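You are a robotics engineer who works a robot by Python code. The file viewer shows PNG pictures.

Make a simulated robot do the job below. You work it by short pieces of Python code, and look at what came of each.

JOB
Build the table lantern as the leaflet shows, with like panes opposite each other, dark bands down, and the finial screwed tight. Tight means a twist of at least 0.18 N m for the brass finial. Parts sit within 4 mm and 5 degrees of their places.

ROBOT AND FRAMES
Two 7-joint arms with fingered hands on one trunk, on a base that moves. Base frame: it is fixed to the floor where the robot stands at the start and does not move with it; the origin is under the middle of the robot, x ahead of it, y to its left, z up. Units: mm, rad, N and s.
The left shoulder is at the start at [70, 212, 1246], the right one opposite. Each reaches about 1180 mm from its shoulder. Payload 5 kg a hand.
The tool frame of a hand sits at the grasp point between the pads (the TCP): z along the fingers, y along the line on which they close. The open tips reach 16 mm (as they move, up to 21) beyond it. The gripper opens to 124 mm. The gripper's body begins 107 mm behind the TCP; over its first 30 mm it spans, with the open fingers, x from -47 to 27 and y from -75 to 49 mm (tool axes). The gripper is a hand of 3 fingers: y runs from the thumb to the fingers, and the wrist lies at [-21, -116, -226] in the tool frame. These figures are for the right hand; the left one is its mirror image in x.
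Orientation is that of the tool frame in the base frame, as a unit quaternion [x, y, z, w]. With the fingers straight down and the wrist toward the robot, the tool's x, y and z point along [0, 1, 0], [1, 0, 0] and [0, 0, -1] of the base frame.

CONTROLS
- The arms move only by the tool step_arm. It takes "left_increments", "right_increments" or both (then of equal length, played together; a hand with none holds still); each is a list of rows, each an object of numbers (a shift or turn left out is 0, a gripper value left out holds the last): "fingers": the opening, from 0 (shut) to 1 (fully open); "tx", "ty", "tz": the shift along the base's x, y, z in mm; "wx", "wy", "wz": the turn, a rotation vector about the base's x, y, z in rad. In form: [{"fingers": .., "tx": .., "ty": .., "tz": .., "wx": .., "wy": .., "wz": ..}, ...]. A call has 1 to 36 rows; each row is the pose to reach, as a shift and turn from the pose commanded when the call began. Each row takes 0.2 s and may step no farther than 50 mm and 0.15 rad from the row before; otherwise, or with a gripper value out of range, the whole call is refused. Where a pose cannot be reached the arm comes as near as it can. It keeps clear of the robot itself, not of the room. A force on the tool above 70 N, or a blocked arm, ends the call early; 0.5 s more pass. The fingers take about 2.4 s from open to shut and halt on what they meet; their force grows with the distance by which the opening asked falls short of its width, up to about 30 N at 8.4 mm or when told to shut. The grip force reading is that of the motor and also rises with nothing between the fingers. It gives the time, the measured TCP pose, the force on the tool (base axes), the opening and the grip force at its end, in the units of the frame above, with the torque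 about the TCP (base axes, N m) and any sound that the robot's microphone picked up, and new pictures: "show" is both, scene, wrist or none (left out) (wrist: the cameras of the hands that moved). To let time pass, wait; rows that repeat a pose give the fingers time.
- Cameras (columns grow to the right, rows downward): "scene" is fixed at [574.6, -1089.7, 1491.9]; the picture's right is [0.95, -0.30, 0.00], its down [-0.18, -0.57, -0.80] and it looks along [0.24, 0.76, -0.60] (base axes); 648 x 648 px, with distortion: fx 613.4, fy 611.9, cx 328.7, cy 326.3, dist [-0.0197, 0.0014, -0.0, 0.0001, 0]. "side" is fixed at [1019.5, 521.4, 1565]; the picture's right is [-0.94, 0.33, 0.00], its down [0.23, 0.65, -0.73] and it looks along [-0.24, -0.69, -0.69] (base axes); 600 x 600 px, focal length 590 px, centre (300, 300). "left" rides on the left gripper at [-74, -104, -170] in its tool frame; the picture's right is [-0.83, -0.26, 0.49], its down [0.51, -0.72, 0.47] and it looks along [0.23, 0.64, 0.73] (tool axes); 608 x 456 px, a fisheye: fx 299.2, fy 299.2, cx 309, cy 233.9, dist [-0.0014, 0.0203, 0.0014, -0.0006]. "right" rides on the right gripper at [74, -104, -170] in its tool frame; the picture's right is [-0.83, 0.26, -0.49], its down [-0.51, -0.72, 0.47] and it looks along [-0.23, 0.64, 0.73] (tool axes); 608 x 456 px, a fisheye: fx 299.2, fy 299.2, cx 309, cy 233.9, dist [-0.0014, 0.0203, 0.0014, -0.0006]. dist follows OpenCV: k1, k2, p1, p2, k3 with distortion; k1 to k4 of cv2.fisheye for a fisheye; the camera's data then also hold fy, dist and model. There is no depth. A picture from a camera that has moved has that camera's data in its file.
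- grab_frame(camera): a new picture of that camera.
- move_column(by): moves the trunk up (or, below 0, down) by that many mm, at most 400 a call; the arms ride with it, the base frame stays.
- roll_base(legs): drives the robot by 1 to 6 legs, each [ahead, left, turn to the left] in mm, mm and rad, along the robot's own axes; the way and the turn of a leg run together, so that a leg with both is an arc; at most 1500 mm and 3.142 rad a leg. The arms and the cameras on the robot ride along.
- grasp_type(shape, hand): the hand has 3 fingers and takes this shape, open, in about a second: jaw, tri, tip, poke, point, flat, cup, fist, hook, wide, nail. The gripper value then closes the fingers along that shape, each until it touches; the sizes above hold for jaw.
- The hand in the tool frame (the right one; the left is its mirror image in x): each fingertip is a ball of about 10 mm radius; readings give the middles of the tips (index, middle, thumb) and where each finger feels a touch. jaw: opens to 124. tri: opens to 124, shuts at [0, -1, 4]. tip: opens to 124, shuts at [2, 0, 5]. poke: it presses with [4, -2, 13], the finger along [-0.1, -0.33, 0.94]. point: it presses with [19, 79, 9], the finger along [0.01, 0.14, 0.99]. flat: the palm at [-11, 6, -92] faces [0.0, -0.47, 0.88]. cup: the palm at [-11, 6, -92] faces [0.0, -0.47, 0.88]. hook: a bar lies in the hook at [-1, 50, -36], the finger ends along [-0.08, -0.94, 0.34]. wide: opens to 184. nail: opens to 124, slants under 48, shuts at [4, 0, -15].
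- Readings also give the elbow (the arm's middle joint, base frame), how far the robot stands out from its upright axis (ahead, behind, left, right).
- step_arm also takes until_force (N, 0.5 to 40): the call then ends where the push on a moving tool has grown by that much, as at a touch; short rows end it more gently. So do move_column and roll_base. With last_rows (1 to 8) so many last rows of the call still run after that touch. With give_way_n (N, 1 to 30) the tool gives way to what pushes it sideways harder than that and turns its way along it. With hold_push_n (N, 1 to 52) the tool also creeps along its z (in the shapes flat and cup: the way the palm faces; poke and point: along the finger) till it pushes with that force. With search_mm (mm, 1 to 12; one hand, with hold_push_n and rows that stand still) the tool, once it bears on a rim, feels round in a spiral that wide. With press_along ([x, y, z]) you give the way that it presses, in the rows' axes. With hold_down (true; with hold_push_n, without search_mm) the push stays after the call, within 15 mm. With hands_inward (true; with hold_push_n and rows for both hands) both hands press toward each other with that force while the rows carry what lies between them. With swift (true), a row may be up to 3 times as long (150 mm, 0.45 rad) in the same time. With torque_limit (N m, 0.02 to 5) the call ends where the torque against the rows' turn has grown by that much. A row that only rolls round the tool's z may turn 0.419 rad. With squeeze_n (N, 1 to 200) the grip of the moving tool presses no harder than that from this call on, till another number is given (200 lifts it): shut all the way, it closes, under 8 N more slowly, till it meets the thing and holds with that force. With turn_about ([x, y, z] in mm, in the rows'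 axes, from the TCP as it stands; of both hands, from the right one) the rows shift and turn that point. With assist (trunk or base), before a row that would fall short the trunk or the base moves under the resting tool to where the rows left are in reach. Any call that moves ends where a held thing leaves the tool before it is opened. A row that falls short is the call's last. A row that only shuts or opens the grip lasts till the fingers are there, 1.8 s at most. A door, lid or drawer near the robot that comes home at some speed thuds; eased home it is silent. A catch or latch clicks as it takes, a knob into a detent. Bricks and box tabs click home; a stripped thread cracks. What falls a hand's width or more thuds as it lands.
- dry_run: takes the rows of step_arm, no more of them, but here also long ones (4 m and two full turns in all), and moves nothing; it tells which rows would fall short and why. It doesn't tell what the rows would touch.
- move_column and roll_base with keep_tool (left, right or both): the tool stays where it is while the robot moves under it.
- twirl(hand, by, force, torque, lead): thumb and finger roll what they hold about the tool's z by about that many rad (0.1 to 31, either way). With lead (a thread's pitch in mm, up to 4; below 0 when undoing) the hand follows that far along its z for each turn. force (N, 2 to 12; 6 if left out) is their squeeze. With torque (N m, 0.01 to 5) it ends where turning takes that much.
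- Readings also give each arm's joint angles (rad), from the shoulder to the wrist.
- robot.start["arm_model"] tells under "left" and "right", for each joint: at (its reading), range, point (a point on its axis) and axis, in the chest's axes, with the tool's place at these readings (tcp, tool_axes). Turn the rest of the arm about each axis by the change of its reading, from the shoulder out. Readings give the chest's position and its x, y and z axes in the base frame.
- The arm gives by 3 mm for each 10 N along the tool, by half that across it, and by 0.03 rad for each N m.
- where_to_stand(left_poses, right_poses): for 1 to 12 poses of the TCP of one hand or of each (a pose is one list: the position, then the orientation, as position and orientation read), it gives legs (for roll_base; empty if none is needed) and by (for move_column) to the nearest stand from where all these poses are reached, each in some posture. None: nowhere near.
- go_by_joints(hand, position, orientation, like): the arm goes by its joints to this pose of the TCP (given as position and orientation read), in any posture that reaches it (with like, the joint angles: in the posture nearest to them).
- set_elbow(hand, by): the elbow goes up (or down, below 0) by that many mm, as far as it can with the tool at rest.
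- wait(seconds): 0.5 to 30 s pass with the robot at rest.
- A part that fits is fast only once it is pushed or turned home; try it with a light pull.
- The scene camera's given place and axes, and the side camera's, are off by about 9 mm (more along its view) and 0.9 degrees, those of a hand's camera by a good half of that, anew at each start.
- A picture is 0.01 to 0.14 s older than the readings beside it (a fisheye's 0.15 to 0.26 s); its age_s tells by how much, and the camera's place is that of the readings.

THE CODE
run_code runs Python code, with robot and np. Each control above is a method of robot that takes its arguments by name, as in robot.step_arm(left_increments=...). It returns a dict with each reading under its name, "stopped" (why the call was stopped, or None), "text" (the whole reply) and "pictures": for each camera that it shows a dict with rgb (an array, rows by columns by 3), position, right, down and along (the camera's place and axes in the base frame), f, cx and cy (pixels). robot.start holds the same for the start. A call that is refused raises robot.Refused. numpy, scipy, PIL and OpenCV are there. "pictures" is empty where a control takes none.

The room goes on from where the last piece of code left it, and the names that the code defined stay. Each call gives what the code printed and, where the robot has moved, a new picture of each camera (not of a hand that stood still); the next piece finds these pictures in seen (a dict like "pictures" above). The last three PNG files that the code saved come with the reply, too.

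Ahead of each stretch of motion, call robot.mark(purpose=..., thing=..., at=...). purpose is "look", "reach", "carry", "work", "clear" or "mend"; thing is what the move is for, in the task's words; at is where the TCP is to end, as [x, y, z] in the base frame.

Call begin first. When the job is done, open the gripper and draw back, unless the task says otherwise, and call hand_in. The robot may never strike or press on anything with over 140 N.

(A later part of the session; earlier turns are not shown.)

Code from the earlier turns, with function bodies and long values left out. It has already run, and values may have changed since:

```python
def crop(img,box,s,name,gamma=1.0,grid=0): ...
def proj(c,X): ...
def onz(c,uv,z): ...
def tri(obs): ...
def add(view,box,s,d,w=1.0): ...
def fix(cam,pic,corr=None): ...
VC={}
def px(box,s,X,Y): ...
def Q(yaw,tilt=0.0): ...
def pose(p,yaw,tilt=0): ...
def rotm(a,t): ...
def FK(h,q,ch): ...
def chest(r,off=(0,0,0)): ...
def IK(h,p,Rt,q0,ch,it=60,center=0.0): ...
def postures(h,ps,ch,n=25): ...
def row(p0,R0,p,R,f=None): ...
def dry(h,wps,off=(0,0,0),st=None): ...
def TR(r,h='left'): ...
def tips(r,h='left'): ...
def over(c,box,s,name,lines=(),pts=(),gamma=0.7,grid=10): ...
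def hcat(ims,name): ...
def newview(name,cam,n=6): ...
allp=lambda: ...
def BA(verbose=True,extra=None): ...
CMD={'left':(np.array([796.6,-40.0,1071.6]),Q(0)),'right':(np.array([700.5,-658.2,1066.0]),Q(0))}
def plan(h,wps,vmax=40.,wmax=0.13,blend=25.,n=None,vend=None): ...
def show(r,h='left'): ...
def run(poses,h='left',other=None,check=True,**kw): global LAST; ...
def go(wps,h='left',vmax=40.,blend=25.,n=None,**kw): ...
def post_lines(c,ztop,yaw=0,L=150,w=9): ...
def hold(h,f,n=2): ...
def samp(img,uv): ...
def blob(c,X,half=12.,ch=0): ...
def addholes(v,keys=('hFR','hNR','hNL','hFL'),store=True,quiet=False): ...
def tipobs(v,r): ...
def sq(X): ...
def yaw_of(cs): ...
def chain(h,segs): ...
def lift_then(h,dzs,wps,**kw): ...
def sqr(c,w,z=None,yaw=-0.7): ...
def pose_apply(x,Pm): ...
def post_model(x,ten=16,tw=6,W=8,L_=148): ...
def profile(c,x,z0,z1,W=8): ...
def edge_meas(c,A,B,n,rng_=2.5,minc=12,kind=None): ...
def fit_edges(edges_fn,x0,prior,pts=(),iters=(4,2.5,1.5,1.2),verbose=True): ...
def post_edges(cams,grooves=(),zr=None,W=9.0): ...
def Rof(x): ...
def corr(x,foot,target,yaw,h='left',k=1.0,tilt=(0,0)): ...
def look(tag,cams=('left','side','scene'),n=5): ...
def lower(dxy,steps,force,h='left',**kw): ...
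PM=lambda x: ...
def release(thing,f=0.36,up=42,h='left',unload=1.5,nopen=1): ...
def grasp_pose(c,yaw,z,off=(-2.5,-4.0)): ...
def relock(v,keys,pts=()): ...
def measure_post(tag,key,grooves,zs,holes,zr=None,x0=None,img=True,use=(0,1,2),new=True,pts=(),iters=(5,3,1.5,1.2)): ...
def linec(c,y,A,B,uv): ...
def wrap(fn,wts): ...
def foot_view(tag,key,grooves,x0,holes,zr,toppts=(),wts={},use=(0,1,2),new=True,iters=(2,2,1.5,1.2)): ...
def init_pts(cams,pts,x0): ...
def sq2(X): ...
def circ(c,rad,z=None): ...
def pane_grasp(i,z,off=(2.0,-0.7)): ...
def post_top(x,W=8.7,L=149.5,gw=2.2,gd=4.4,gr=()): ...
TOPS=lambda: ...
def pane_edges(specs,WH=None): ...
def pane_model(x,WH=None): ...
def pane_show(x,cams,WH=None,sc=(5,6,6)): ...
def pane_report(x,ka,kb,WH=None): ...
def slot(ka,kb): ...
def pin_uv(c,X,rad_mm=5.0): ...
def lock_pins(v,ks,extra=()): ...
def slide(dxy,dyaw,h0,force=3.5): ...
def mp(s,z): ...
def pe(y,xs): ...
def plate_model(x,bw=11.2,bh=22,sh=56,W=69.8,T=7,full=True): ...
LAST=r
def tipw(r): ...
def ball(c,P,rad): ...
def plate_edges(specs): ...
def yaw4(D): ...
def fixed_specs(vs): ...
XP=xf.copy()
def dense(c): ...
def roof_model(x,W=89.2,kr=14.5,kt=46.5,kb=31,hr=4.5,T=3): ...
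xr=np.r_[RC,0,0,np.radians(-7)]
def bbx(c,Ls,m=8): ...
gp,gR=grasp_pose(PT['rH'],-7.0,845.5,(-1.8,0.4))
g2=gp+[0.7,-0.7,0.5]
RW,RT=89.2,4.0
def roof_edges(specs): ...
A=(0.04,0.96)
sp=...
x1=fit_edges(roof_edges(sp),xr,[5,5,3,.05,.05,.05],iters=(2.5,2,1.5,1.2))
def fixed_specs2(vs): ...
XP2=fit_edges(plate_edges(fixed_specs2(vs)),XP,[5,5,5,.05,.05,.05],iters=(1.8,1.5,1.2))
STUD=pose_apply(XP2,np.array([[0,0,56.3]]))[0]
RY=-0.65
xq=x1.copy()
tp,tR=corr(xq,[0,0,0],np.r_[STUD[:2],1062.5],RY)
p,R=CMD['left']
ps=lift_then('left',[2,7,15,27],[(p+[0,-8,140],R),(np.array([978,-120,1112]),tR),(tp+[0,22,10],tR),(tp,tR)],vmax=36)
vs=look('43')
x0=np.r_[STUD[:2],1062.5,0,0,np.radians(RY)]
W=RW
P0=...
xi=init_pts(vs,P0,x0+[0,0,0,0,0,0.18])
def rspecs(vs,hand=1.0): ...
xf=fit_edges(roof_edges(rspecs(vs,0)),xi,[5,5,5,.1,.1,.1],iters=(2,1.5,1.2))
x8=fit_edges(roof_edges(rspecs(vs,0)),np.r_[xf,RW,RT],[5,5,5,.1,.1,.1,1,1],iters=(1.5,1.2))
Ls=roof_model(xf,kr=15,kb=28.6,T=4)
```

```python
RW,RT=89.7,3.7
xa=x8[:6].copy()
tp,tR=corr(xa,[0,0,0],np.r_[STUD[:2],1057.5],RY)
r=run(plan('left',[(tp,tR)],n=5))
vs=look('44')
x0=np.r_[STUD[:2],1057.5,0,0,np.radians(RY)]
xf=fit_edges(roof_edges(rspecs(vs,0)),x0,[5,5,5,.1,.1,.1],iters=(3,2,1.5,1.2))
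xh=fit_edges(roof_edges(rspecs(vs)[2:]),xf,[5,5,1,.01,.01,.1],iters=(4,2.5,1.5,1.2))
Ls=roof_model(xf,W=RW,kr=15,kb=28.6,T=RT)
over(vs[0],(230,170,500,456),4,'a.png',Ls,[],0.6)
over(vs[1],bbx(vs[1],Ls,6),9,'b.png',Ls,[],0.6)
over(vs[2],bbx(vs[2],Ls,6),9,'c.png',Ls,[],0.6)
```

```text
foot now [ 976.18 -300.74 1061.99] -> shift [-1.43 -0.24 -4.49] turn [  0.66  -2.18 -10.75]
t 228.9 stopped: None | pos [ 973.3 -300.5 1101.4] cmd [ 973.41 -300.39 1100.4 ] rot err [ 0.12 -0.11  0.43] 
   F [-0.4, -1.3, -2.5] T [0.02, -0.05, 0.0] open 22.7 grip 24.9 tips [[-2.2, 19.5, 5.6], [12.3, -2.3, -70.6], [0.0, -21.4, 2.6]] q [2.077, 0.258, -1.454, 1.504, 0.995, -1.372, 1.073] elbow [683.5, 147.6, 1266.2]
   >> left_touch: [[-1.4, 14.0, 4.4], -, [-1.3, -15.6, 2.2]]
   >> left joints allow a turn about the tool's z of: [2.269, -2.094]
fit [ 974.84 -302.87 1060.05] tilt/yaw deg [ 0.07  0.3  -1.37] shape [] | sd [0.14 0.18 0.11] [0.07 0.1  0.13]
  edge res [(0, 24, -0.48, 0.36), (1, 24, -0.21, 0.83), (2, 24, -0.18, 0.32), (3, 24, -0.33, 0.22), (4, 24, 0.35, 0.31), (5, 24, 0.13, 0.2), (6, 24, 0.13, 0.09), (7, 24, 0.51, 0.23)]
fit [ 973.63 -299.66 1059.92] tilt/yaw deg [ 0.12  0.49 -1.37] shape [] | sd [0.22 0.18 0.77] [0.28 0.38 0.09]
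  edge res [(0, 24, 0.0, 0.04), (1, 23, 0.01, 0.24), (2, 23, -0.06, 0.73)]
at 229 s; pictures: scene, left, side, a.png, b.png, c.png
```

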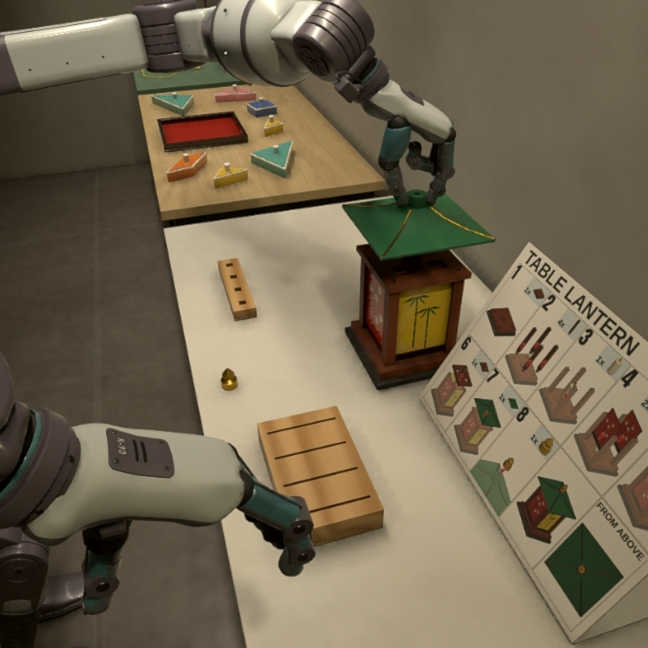

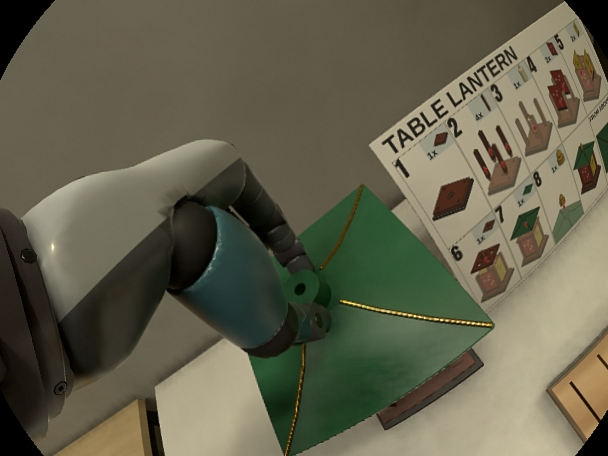

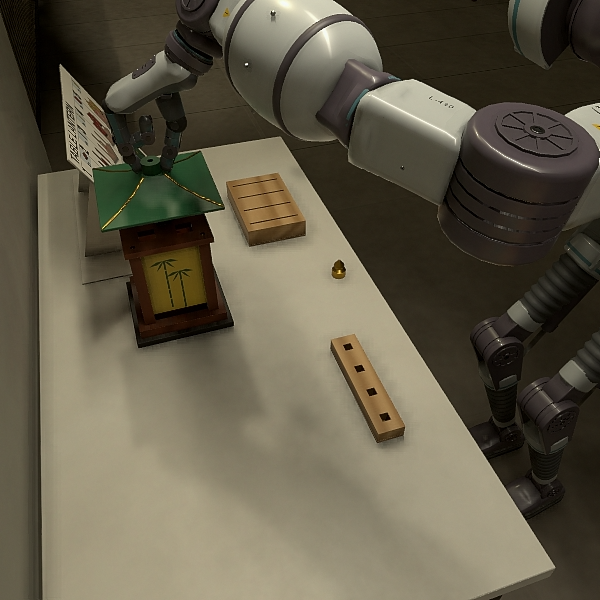

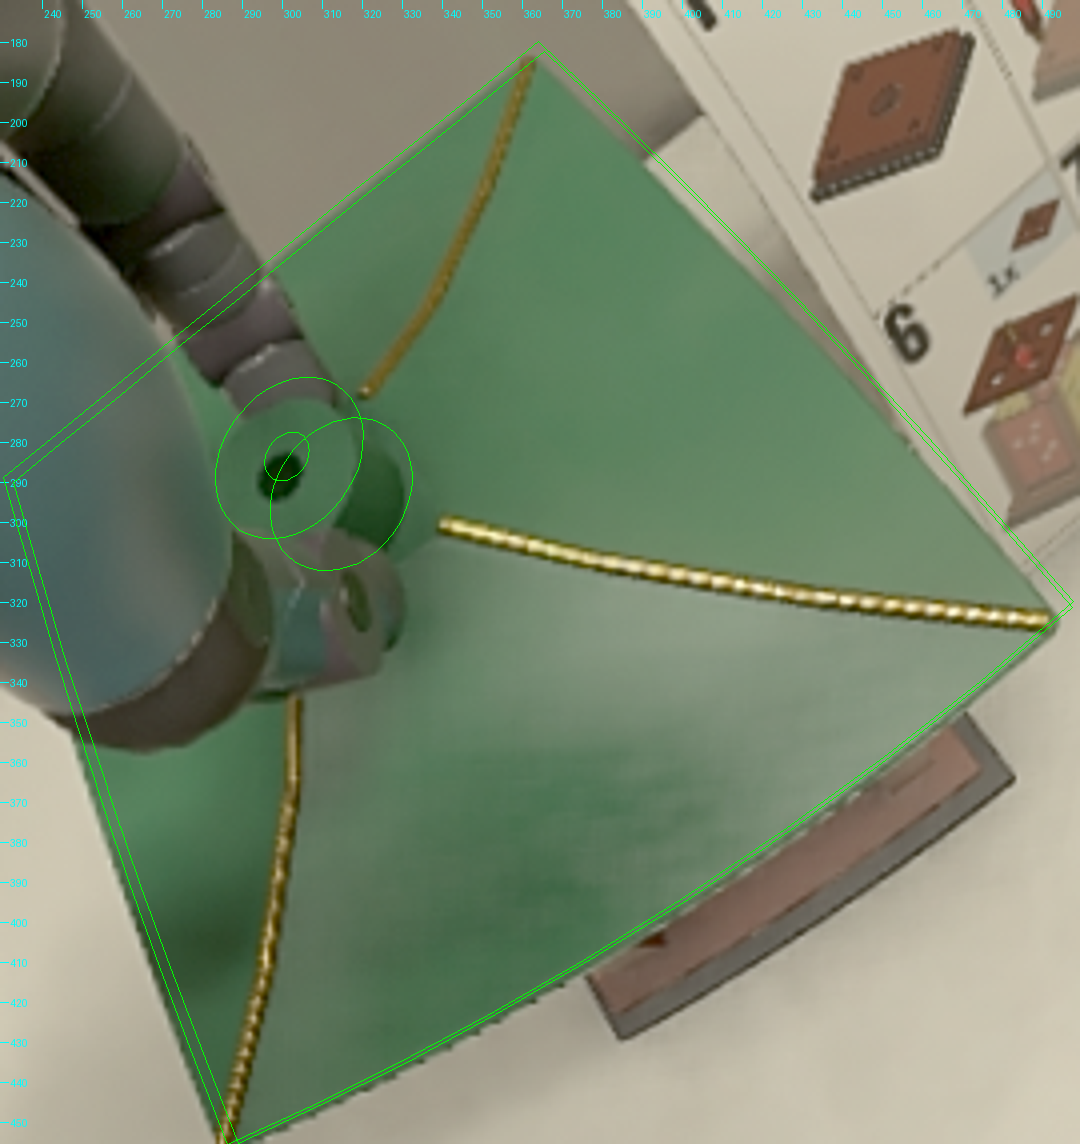

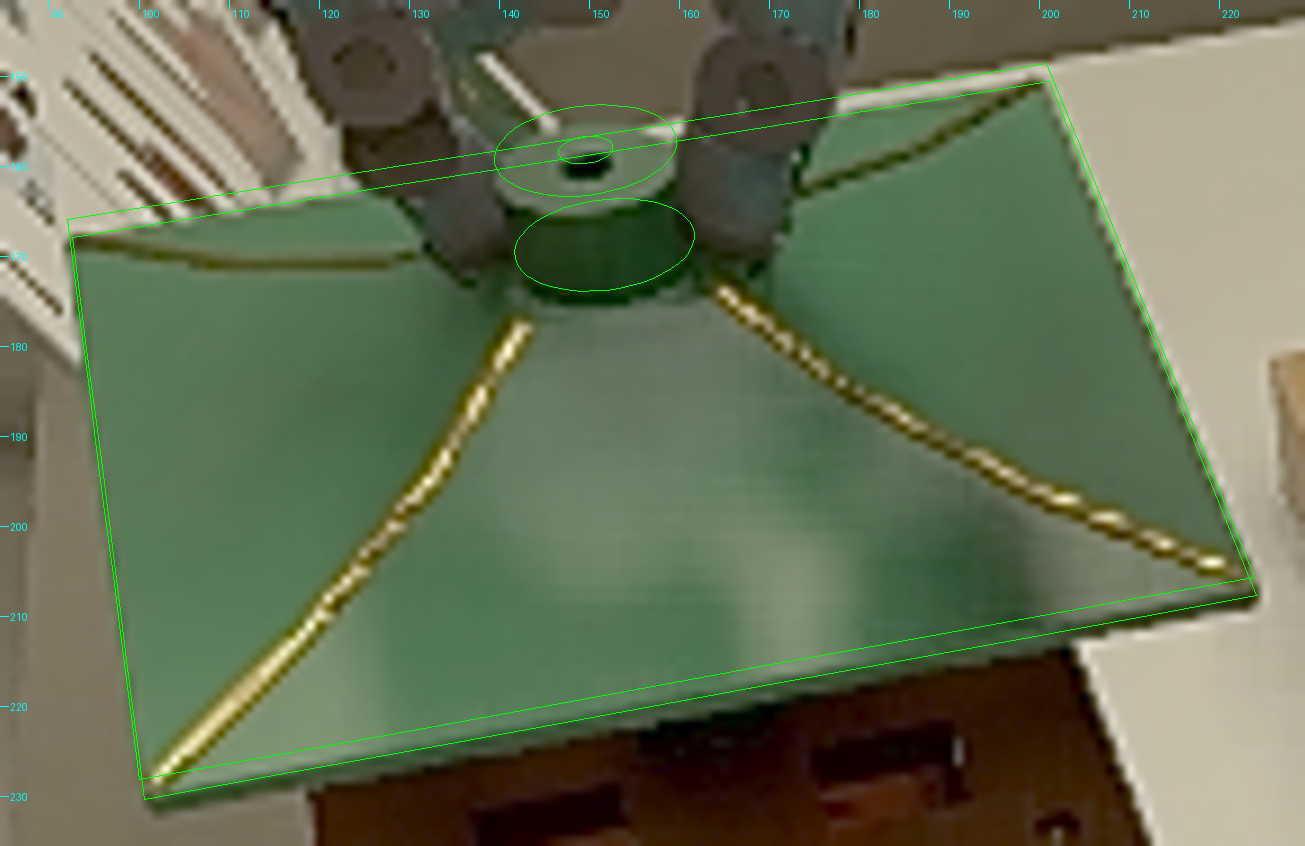

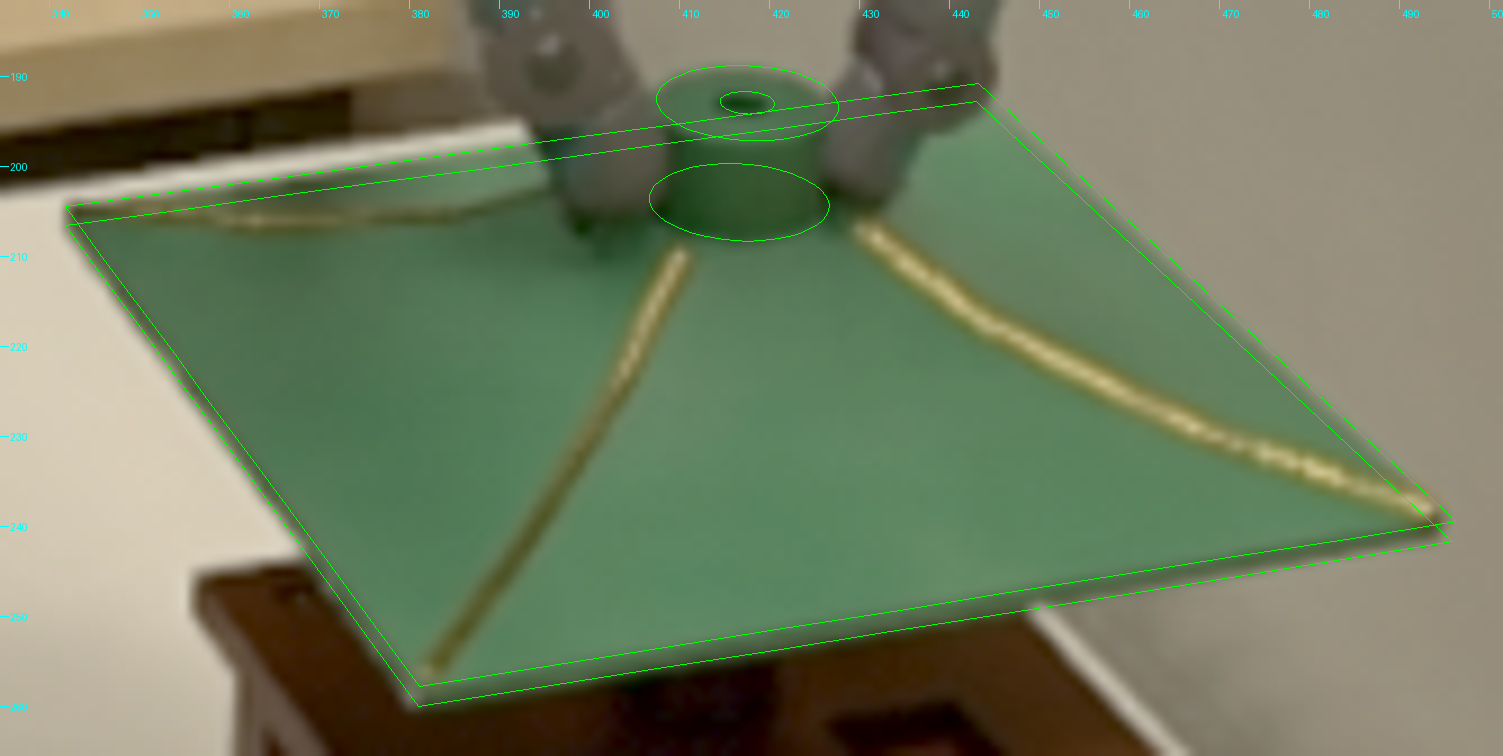

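```python
def dark_centroid(c,u,rad,dark=True):
    im=c['f32'].sum(2); yy,xx=np.mgrid[:im.shape[0],:im.shape[1]]
    u=np.array(u,float)
    for _ in range(4):
        m=((xx-u[0])/rad[0])**2+((yy-u[1])/rad[1])**2<=1
        v=im[m]; lo,hi=v.min(),np.percentile(v,75)
        w=np.clip((hi-(hi-lo)*0.25)-v,0,None); u=np.array([(w*xx[m]).sum(),(w*yy[m]).sum()])/w.sum()
    return u
us=dark_centroid(vs[1],(149.5,159.8),(5,3.2)); uc=dark_centroid(vs[2],(417.2,193),(5,2.6)); uh=dark_centroid(vs[0],(299,288.5),(9,9))
H=tri([(vs[1],us),(vs[2],uc)]); print(us,uc,uh,H,proj(vs[1],H)-us,proj(vs[2],H)-uc,proj(vs[0],H)-uh)
def roof_edges2(specs):
    f0=roof_edges(specs)
    def fn(y,xs):
        return [(c,a,b,n,w,k if k else None) for c,a,b,n,w,k in f0(y,xs)]
    return fn
sp=[(vs[1],{'F':(0.3,0.96),'L':(0.04,0.2),'R':(0.04,0.2),'N':A},1.0),(vs[1],{'L':(0.3,0.75),'R':(0.75,0.96)},1.0),(vs[2],{'N':A,'R':A,'L':(0.04,0.45),'F':(0.04,0.7)},1.0)]
xi=np.r_[H-[0,0,46.5],0,0,np.radians(-1.3)]
pts=[(vs[1],[0,0,46.5],us,2),(vs[2],[0,0,46.5],uc,2)]
xf=fit_edges(roof_edges(sp),xi,[5,5,5,.1,.1,.1],pts=pts,iters=(1.2,1.0,1.0))
Ls=roof_model(xf,W=RW,kr=15,kb=28.6,T=RT)
over(vs[0],(230,170,500,456),4,'a.png',Ls,[],0.6)
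over(vs[1],bbx(vs[1],Ls,6),9,'b.png',Ls,[],0.6)
over(vs[2],bbx(vs[2],Ls,6),9,'c.png',Ls,[],0.6)
print('axis',pose_apply(xf,np.array([[0,0,0],[0,0,25],[0,0,46.5]])),STUD)
```

```text
[149.74 160.07] [416.82 193.17] [299.65 288.69] [ 975.45 -300.07 1104.91] [[0.08 0.02]] [[ 0.07 -0.03]] [[-0.53 -2.08]]
fit [ 975.39 -299.9  1058.64] tilt/yaw deg [ 0.29  0.35 -0.86] shape [] | sd [0.09 0.12 0.06] [0.04 0.06 0.08]
  edge res [(0, 23, -0.3, 0.26), (1, 24, -0.14, 0.18), (2, 24, 0.0, 0.11), (3, 24, 0.04, 0.06), (4, 24, 0.09, 0.16), (5, 23, -0.01, 0.25), (6, 23, 0.05, 0.28), (7, 24, 0.06, 0.1), (8, 24, 0.0, 0.07), (9, 23, 0.03, 0.15)]
  pt res [[-0.1, -0.1], [0.2, -0.2]]
axis [[ 975.39 -299.9  1058.64]
 [ 975.54 -300.02 1083.64]
 [ 975.67 -300.13 1105.14]] [ 974.75 -300.98 1049.36]
at 229 s; pictures: a.png, b.png, c.png
```

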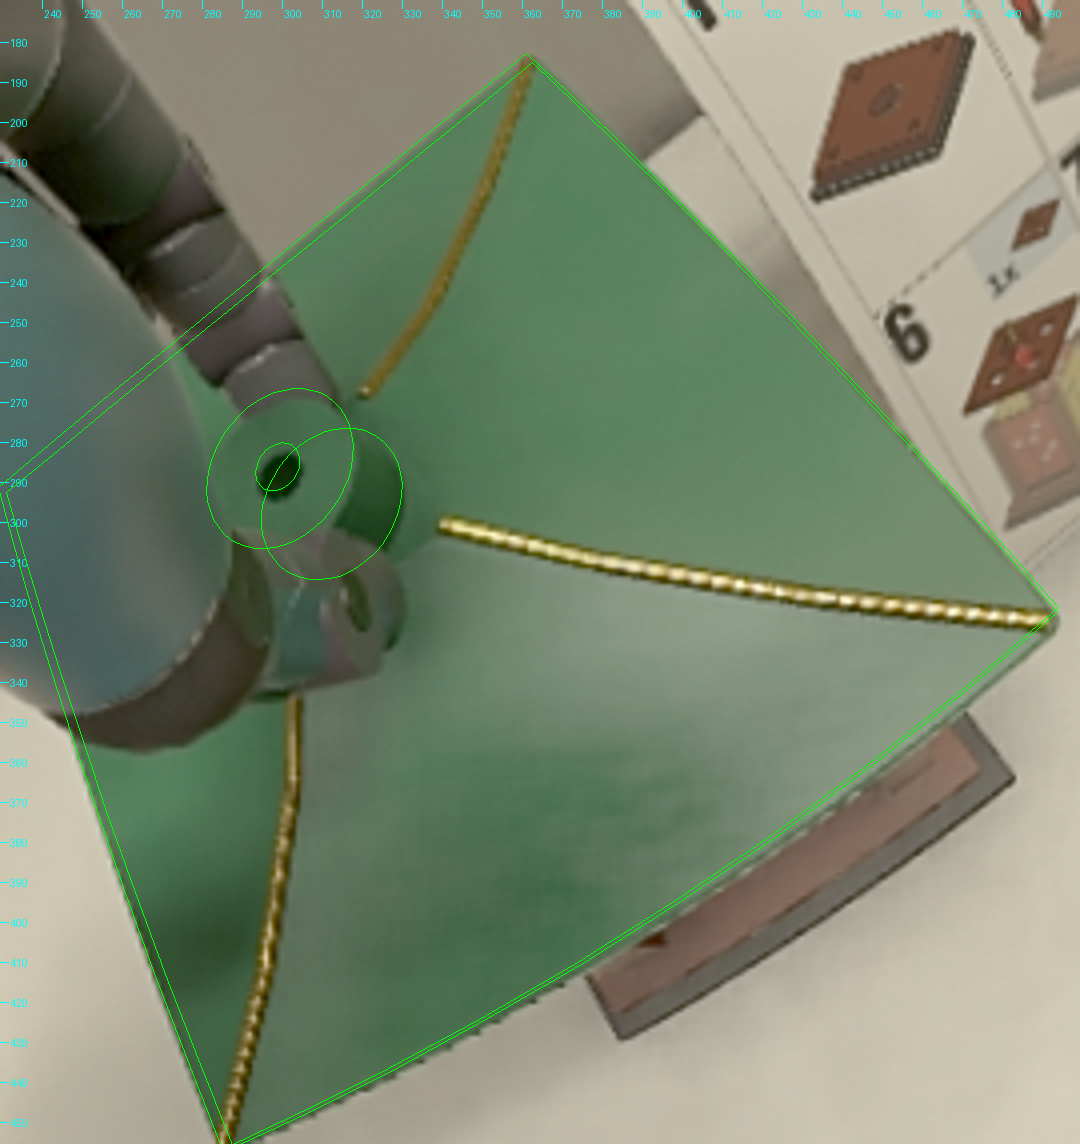

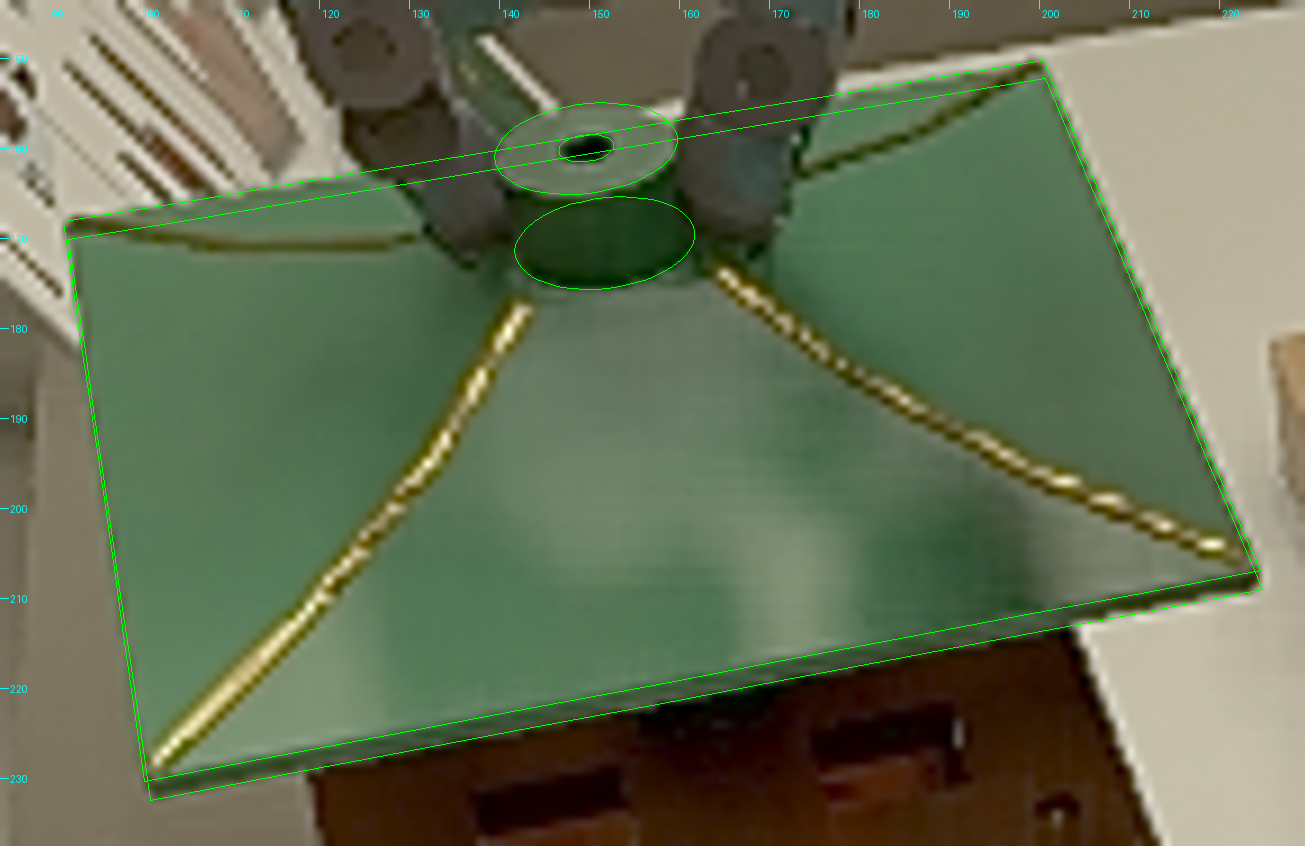

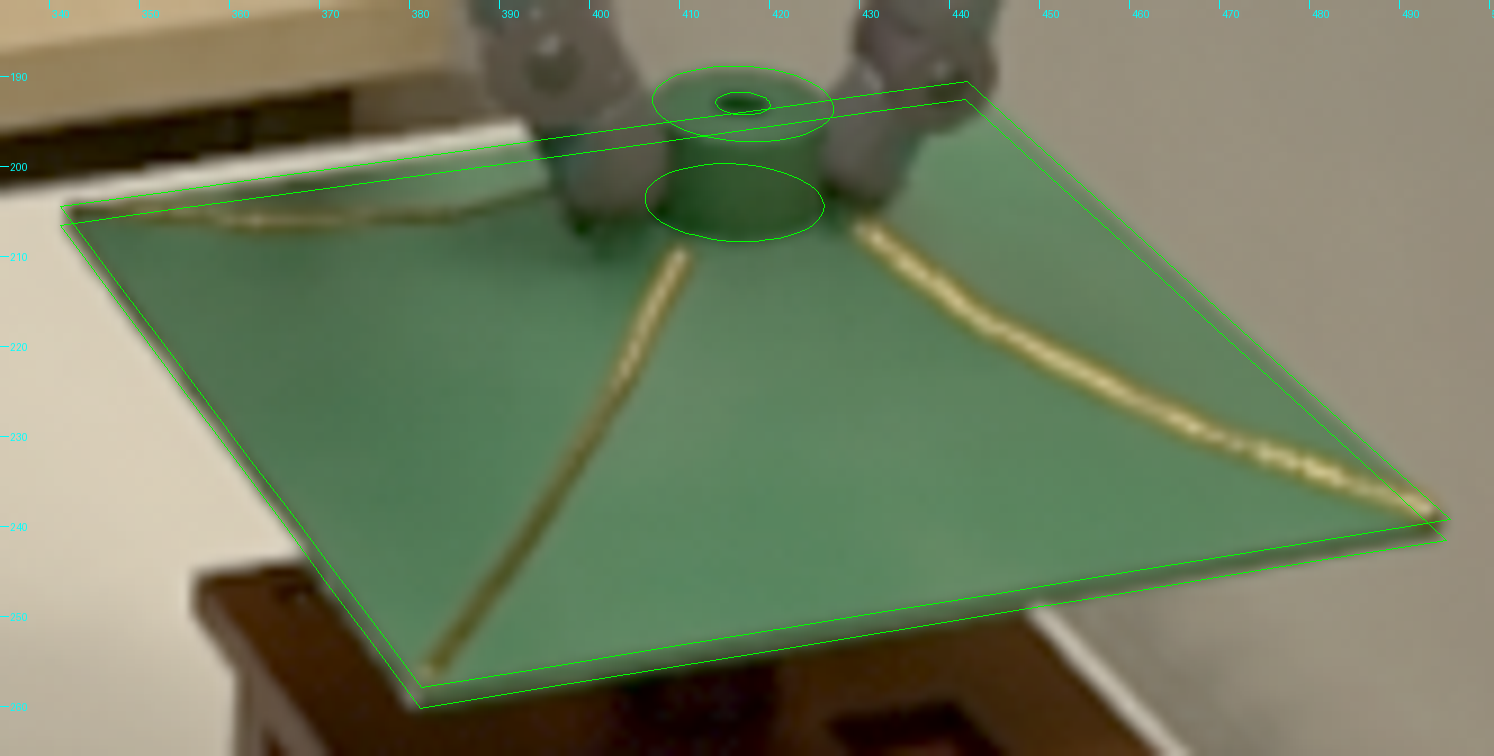

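```python
tp,tR=corr(xf,[0,0,25],np.r_[974.6,-300.9,pose_apply(xf,np.array([[0,0,25.]]))[0,2]],RY)
z0=TR(LAST)[0][2]
ds=[0.5,2,4,5.5,7,9]+list(np.arange(11.5,70,2.25))
r=run([(tp+[0,0,-d],tR,0.0) for d in ds],until_force=4)
dn=z0-TR(r)[0][2]; print('down',dn,len(ds))
vs=look('45')
x0=np.r_[974.6,-300.9,xf[2]-dn,0,0,np.radians(RY)]
Ls=roof_model(x0,W=RW,kr=15,kb=28.6,T=RT)
over(vs[0],(230,170,500,456),4,'a.png',Ls,[],0.6)
over(vs[1],bbx(vs[1],Ls,12),8,'b.png',Ls,[],0.6)
over(vs[2],bbx(vs[2],Ls,12),8,'c.png',Ls,[],0.6)
```

```text
foot now [ 975.54 -300.02 1083.64] -> shift [-0.94 -0.88  0.  ] turn [-0.29 -0.35  0.21]
t 235.7 stopped: stopped in row 32 (left hand): the force on the tool changed by as much as was asked; the commanded pose now lies on the row's line, as far along as the tool got | pos [ 973.5 -301.4 1038.7] cmd [ 973.5 -301.4 1038.7] rot err [0. 0. 0.] 
   F [-0.3, 0.2, -2.0] T [-0.01, 0.03, -0.03] open 22.7 grip 24.8 tips [[-2.2, 19.5, 5.6], [12.3, -2.3, -70.6], [0.0, -21.4, 2.6]] q [2.0, 0.267, -1.497, 1.525, 0.913, -1.318, 1.119] elbow [684.3, 151.4, 1232.7]
   >> left_touch: [[-1.3, 14.2, 5.0], -, [-2.3, -14.5, 3.0]]
   >> left joints allow a turn about the tool's z of: [2.443, -2.269]
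   >> stopped in row 32 (left hand): the force on the tool changed by as much as was asked; the commanded pose now lies on the row's line, as far along as the tool got
down 62.700000000000045 32
at 236 s; pictures: scene, left, side, a.png, b.png, c.png
```

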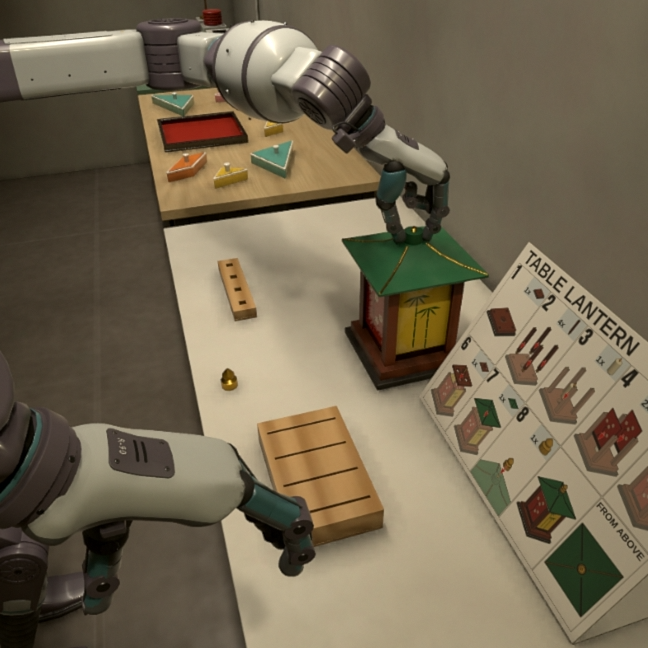

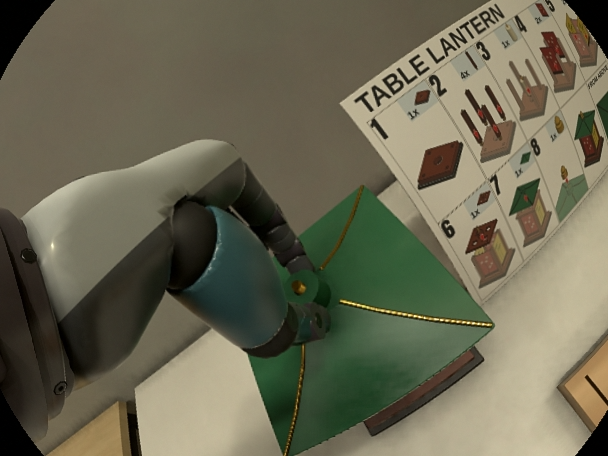

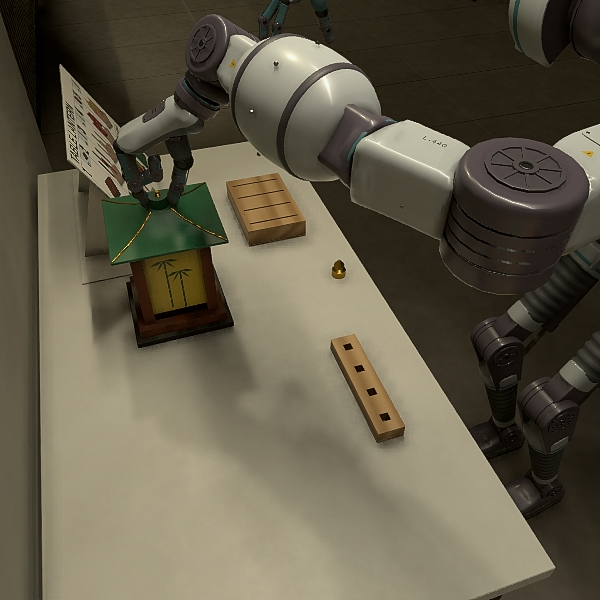

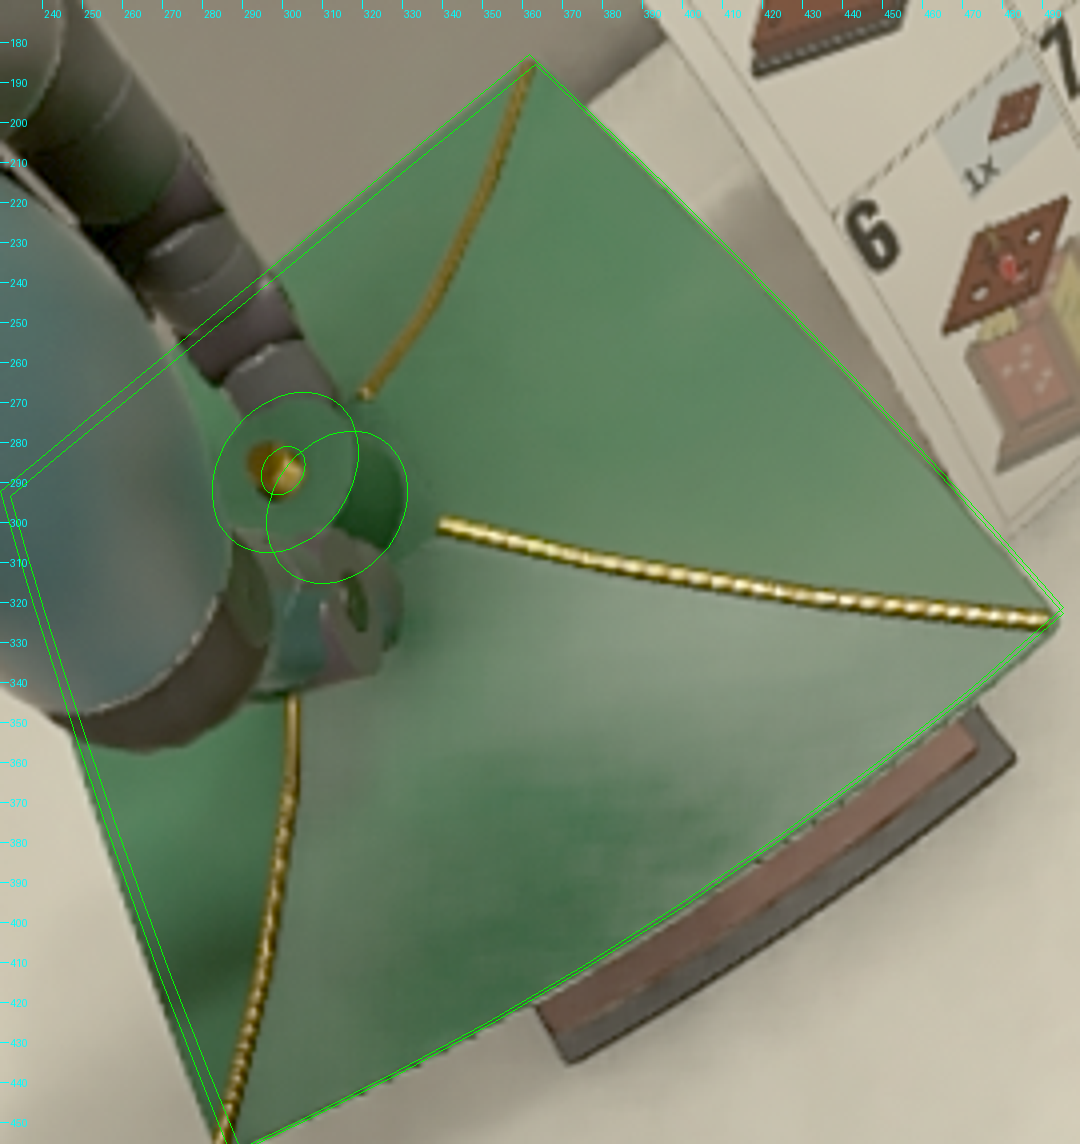

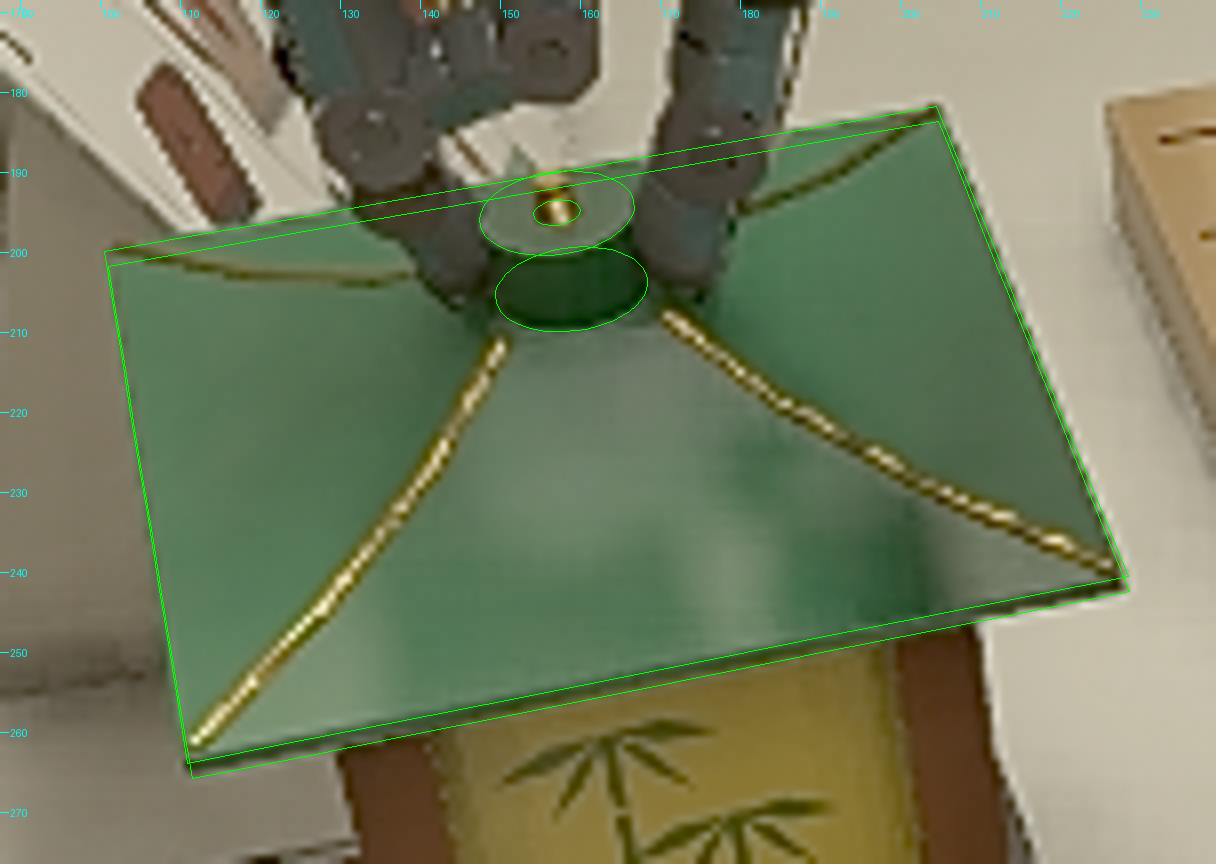

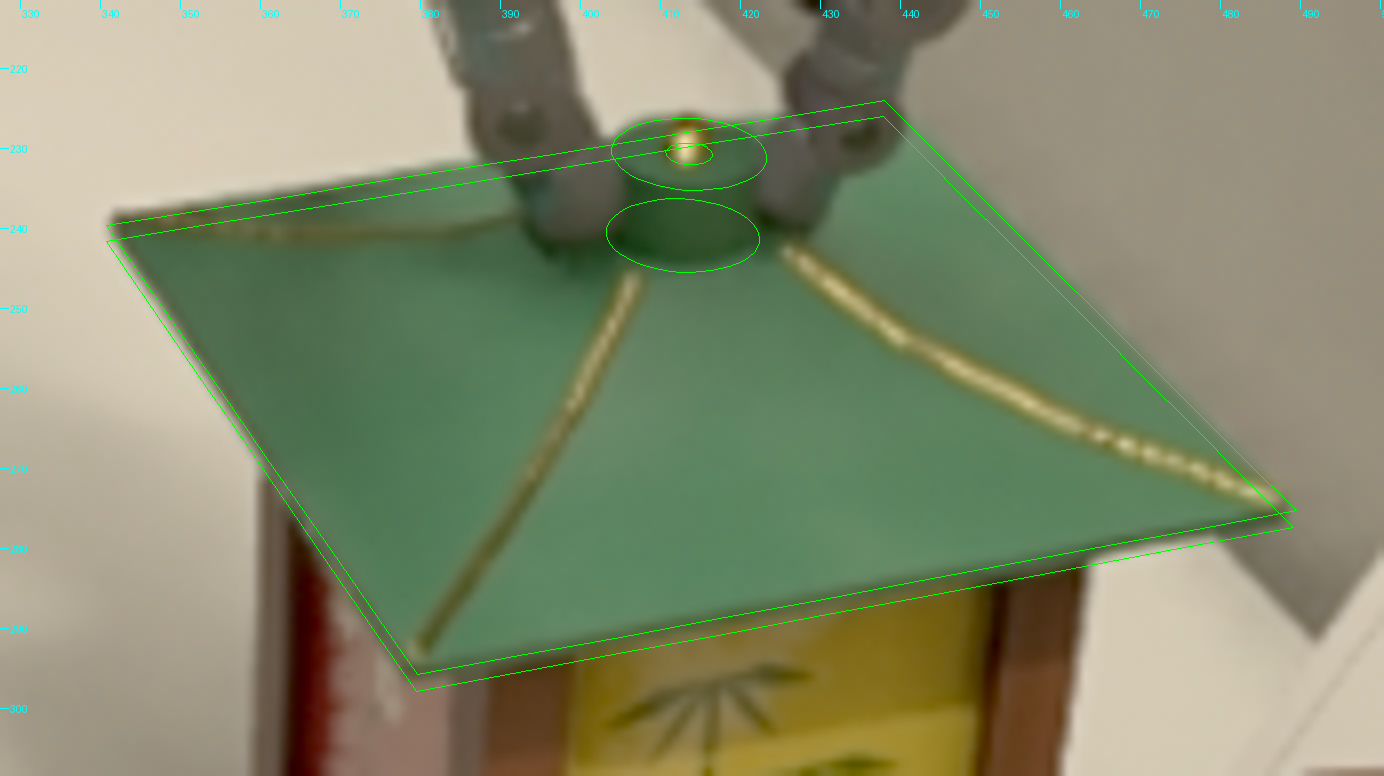

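```python
sd=newview('sideF','side',12); sc=newview('sceneF','scene',12)
F0=np.array([660,-290,815.])
def cb(c,P,m):
    u=proj(c,P)[0]; return (int(u[0]-m),int(u[1]-m),int(u[0]+m),int(u[1]+m))
cams=[sd,sc,VC['left35'],VC['left34']]
for c in cams: print(cb(c,F0,20))
hcat([crop(c['rgb'],cb(c,F0,20),16,None,0.55,5) for c in cams[:2]],'a.png')
hcat([crop(c['rgb'],cb(c,F0,20),16,None,0.55,5) for c in cams[2:]],'b.png')
for k,c in VC.items():
    if k.startswith(('left','right')):
        u=proj(c,F0)[0]; d=np.linalg.norm(c['position']-F0)
        if 10<u[0]<598 and 10<u[1]<446 and (F0-c['position'])@c['along']>0: print(k,np.round(u),round(d),np.round(c['position']))
```

```text
(318, 247, 358, 287)
(208, 359, 248, 399)
(539, 140, 579, 180)
(524, 201, 564, 241)
right0 [133. 221.] 493 [ 453. -428. 1241.]
left1 [595. 339.] 462 [ 693. -111. 1240.]
left2 [551. 299.] 383 [ 621. -157. 1172.]
left3 [563. 284.] 333 [ 622. -157. 1118.]
left4 [555. 295.] 371 [ 622. -154. 1158.]
left16 [350. 161.] 536 [ 655.  115. 1167.]
left22 [505. 439.] 341 [ 668. -351. 1150.]
left23 [510. 445.] 303 [ 669. -352. 1111.]
left29 [592. 289.] 538 [ 904. -241. 1292.]
left33 [555. 239.] 557 [ 902. -129. 1290.]
left34 [545. 221.] 558 [ 912. -131. 1287.]
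left34b [545. 222.] 558 [ 912. -131. 1287.]
left35 [560. 160.] 434 [ 910. -131. 1132.]
at 236 s; pictures: a.png, b.png
```

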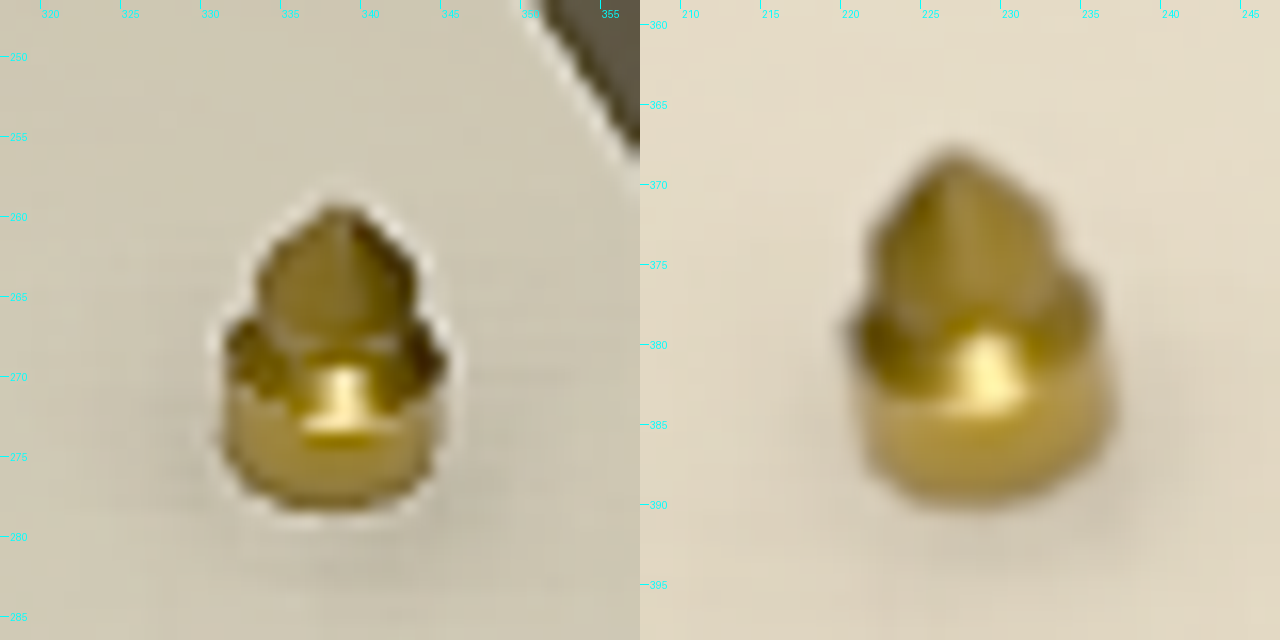

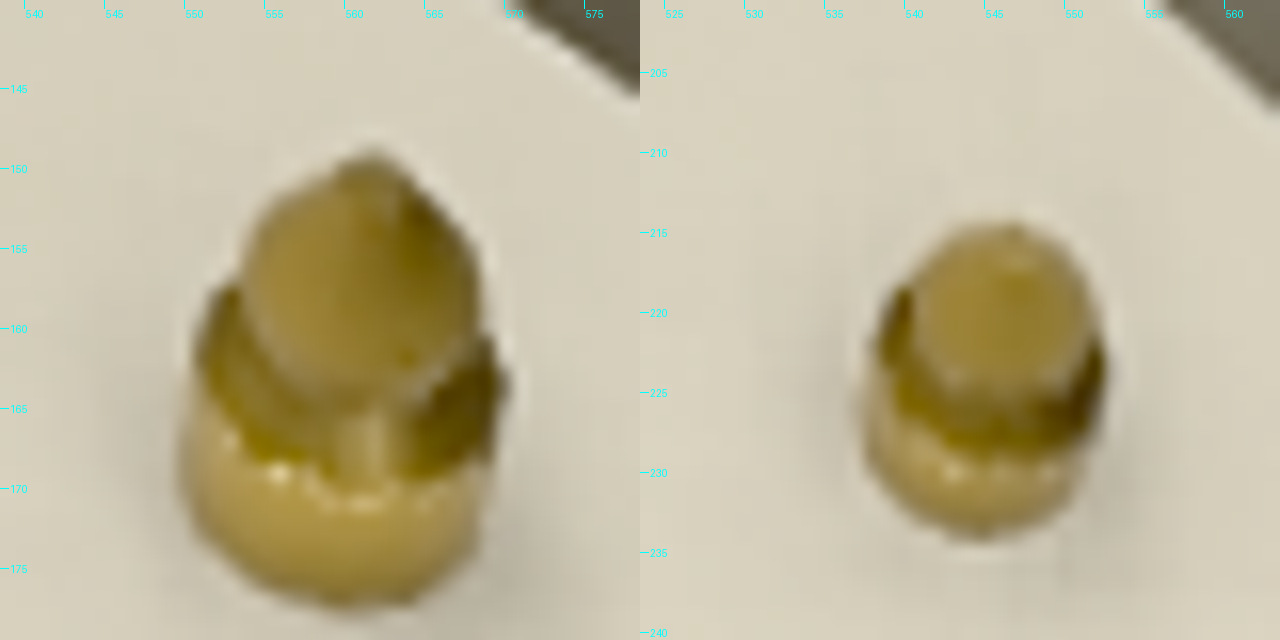

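```python
T=tri([(sd,np.array([338.7,259.4])),(sc,np.array([227.2,367.7]))]); print('tip',T)
PROF=[(13,0),(13,13),(6.5,18),(8.5,22),(9.6,27),(7.5,32),(1.5,39)]
def fin_model(x,prof=None):
    return [pose_apply(x,circ(np.zeros(3),r,z)) for r,z in (prof or PROF)]
xF=np.r_[T[:2],800.3,0,0,0]
Ls=fin_model(xF)
hcat([over(c,cb(c,F0,20),16,None,Ls,[],0.55,5) for c in cams[:2]],'a.png')
hcat([over(c,cb(c,F0,20),16,None,Ls,[],0.55,5) for c in (VC['left35'],VC['left3'])],'b.png')
hcat([crop(VC['left44']['rgb'],(490,110,608,260),6,None,0.8),crop(VC['scene35']['rgb'],(455,410,640,630),4,None,0.8)],'c.png')
```

```text
tip [ 661.45 -287.66  837.81]
at 236 s; pictures: a.png, b.png, c.png
```

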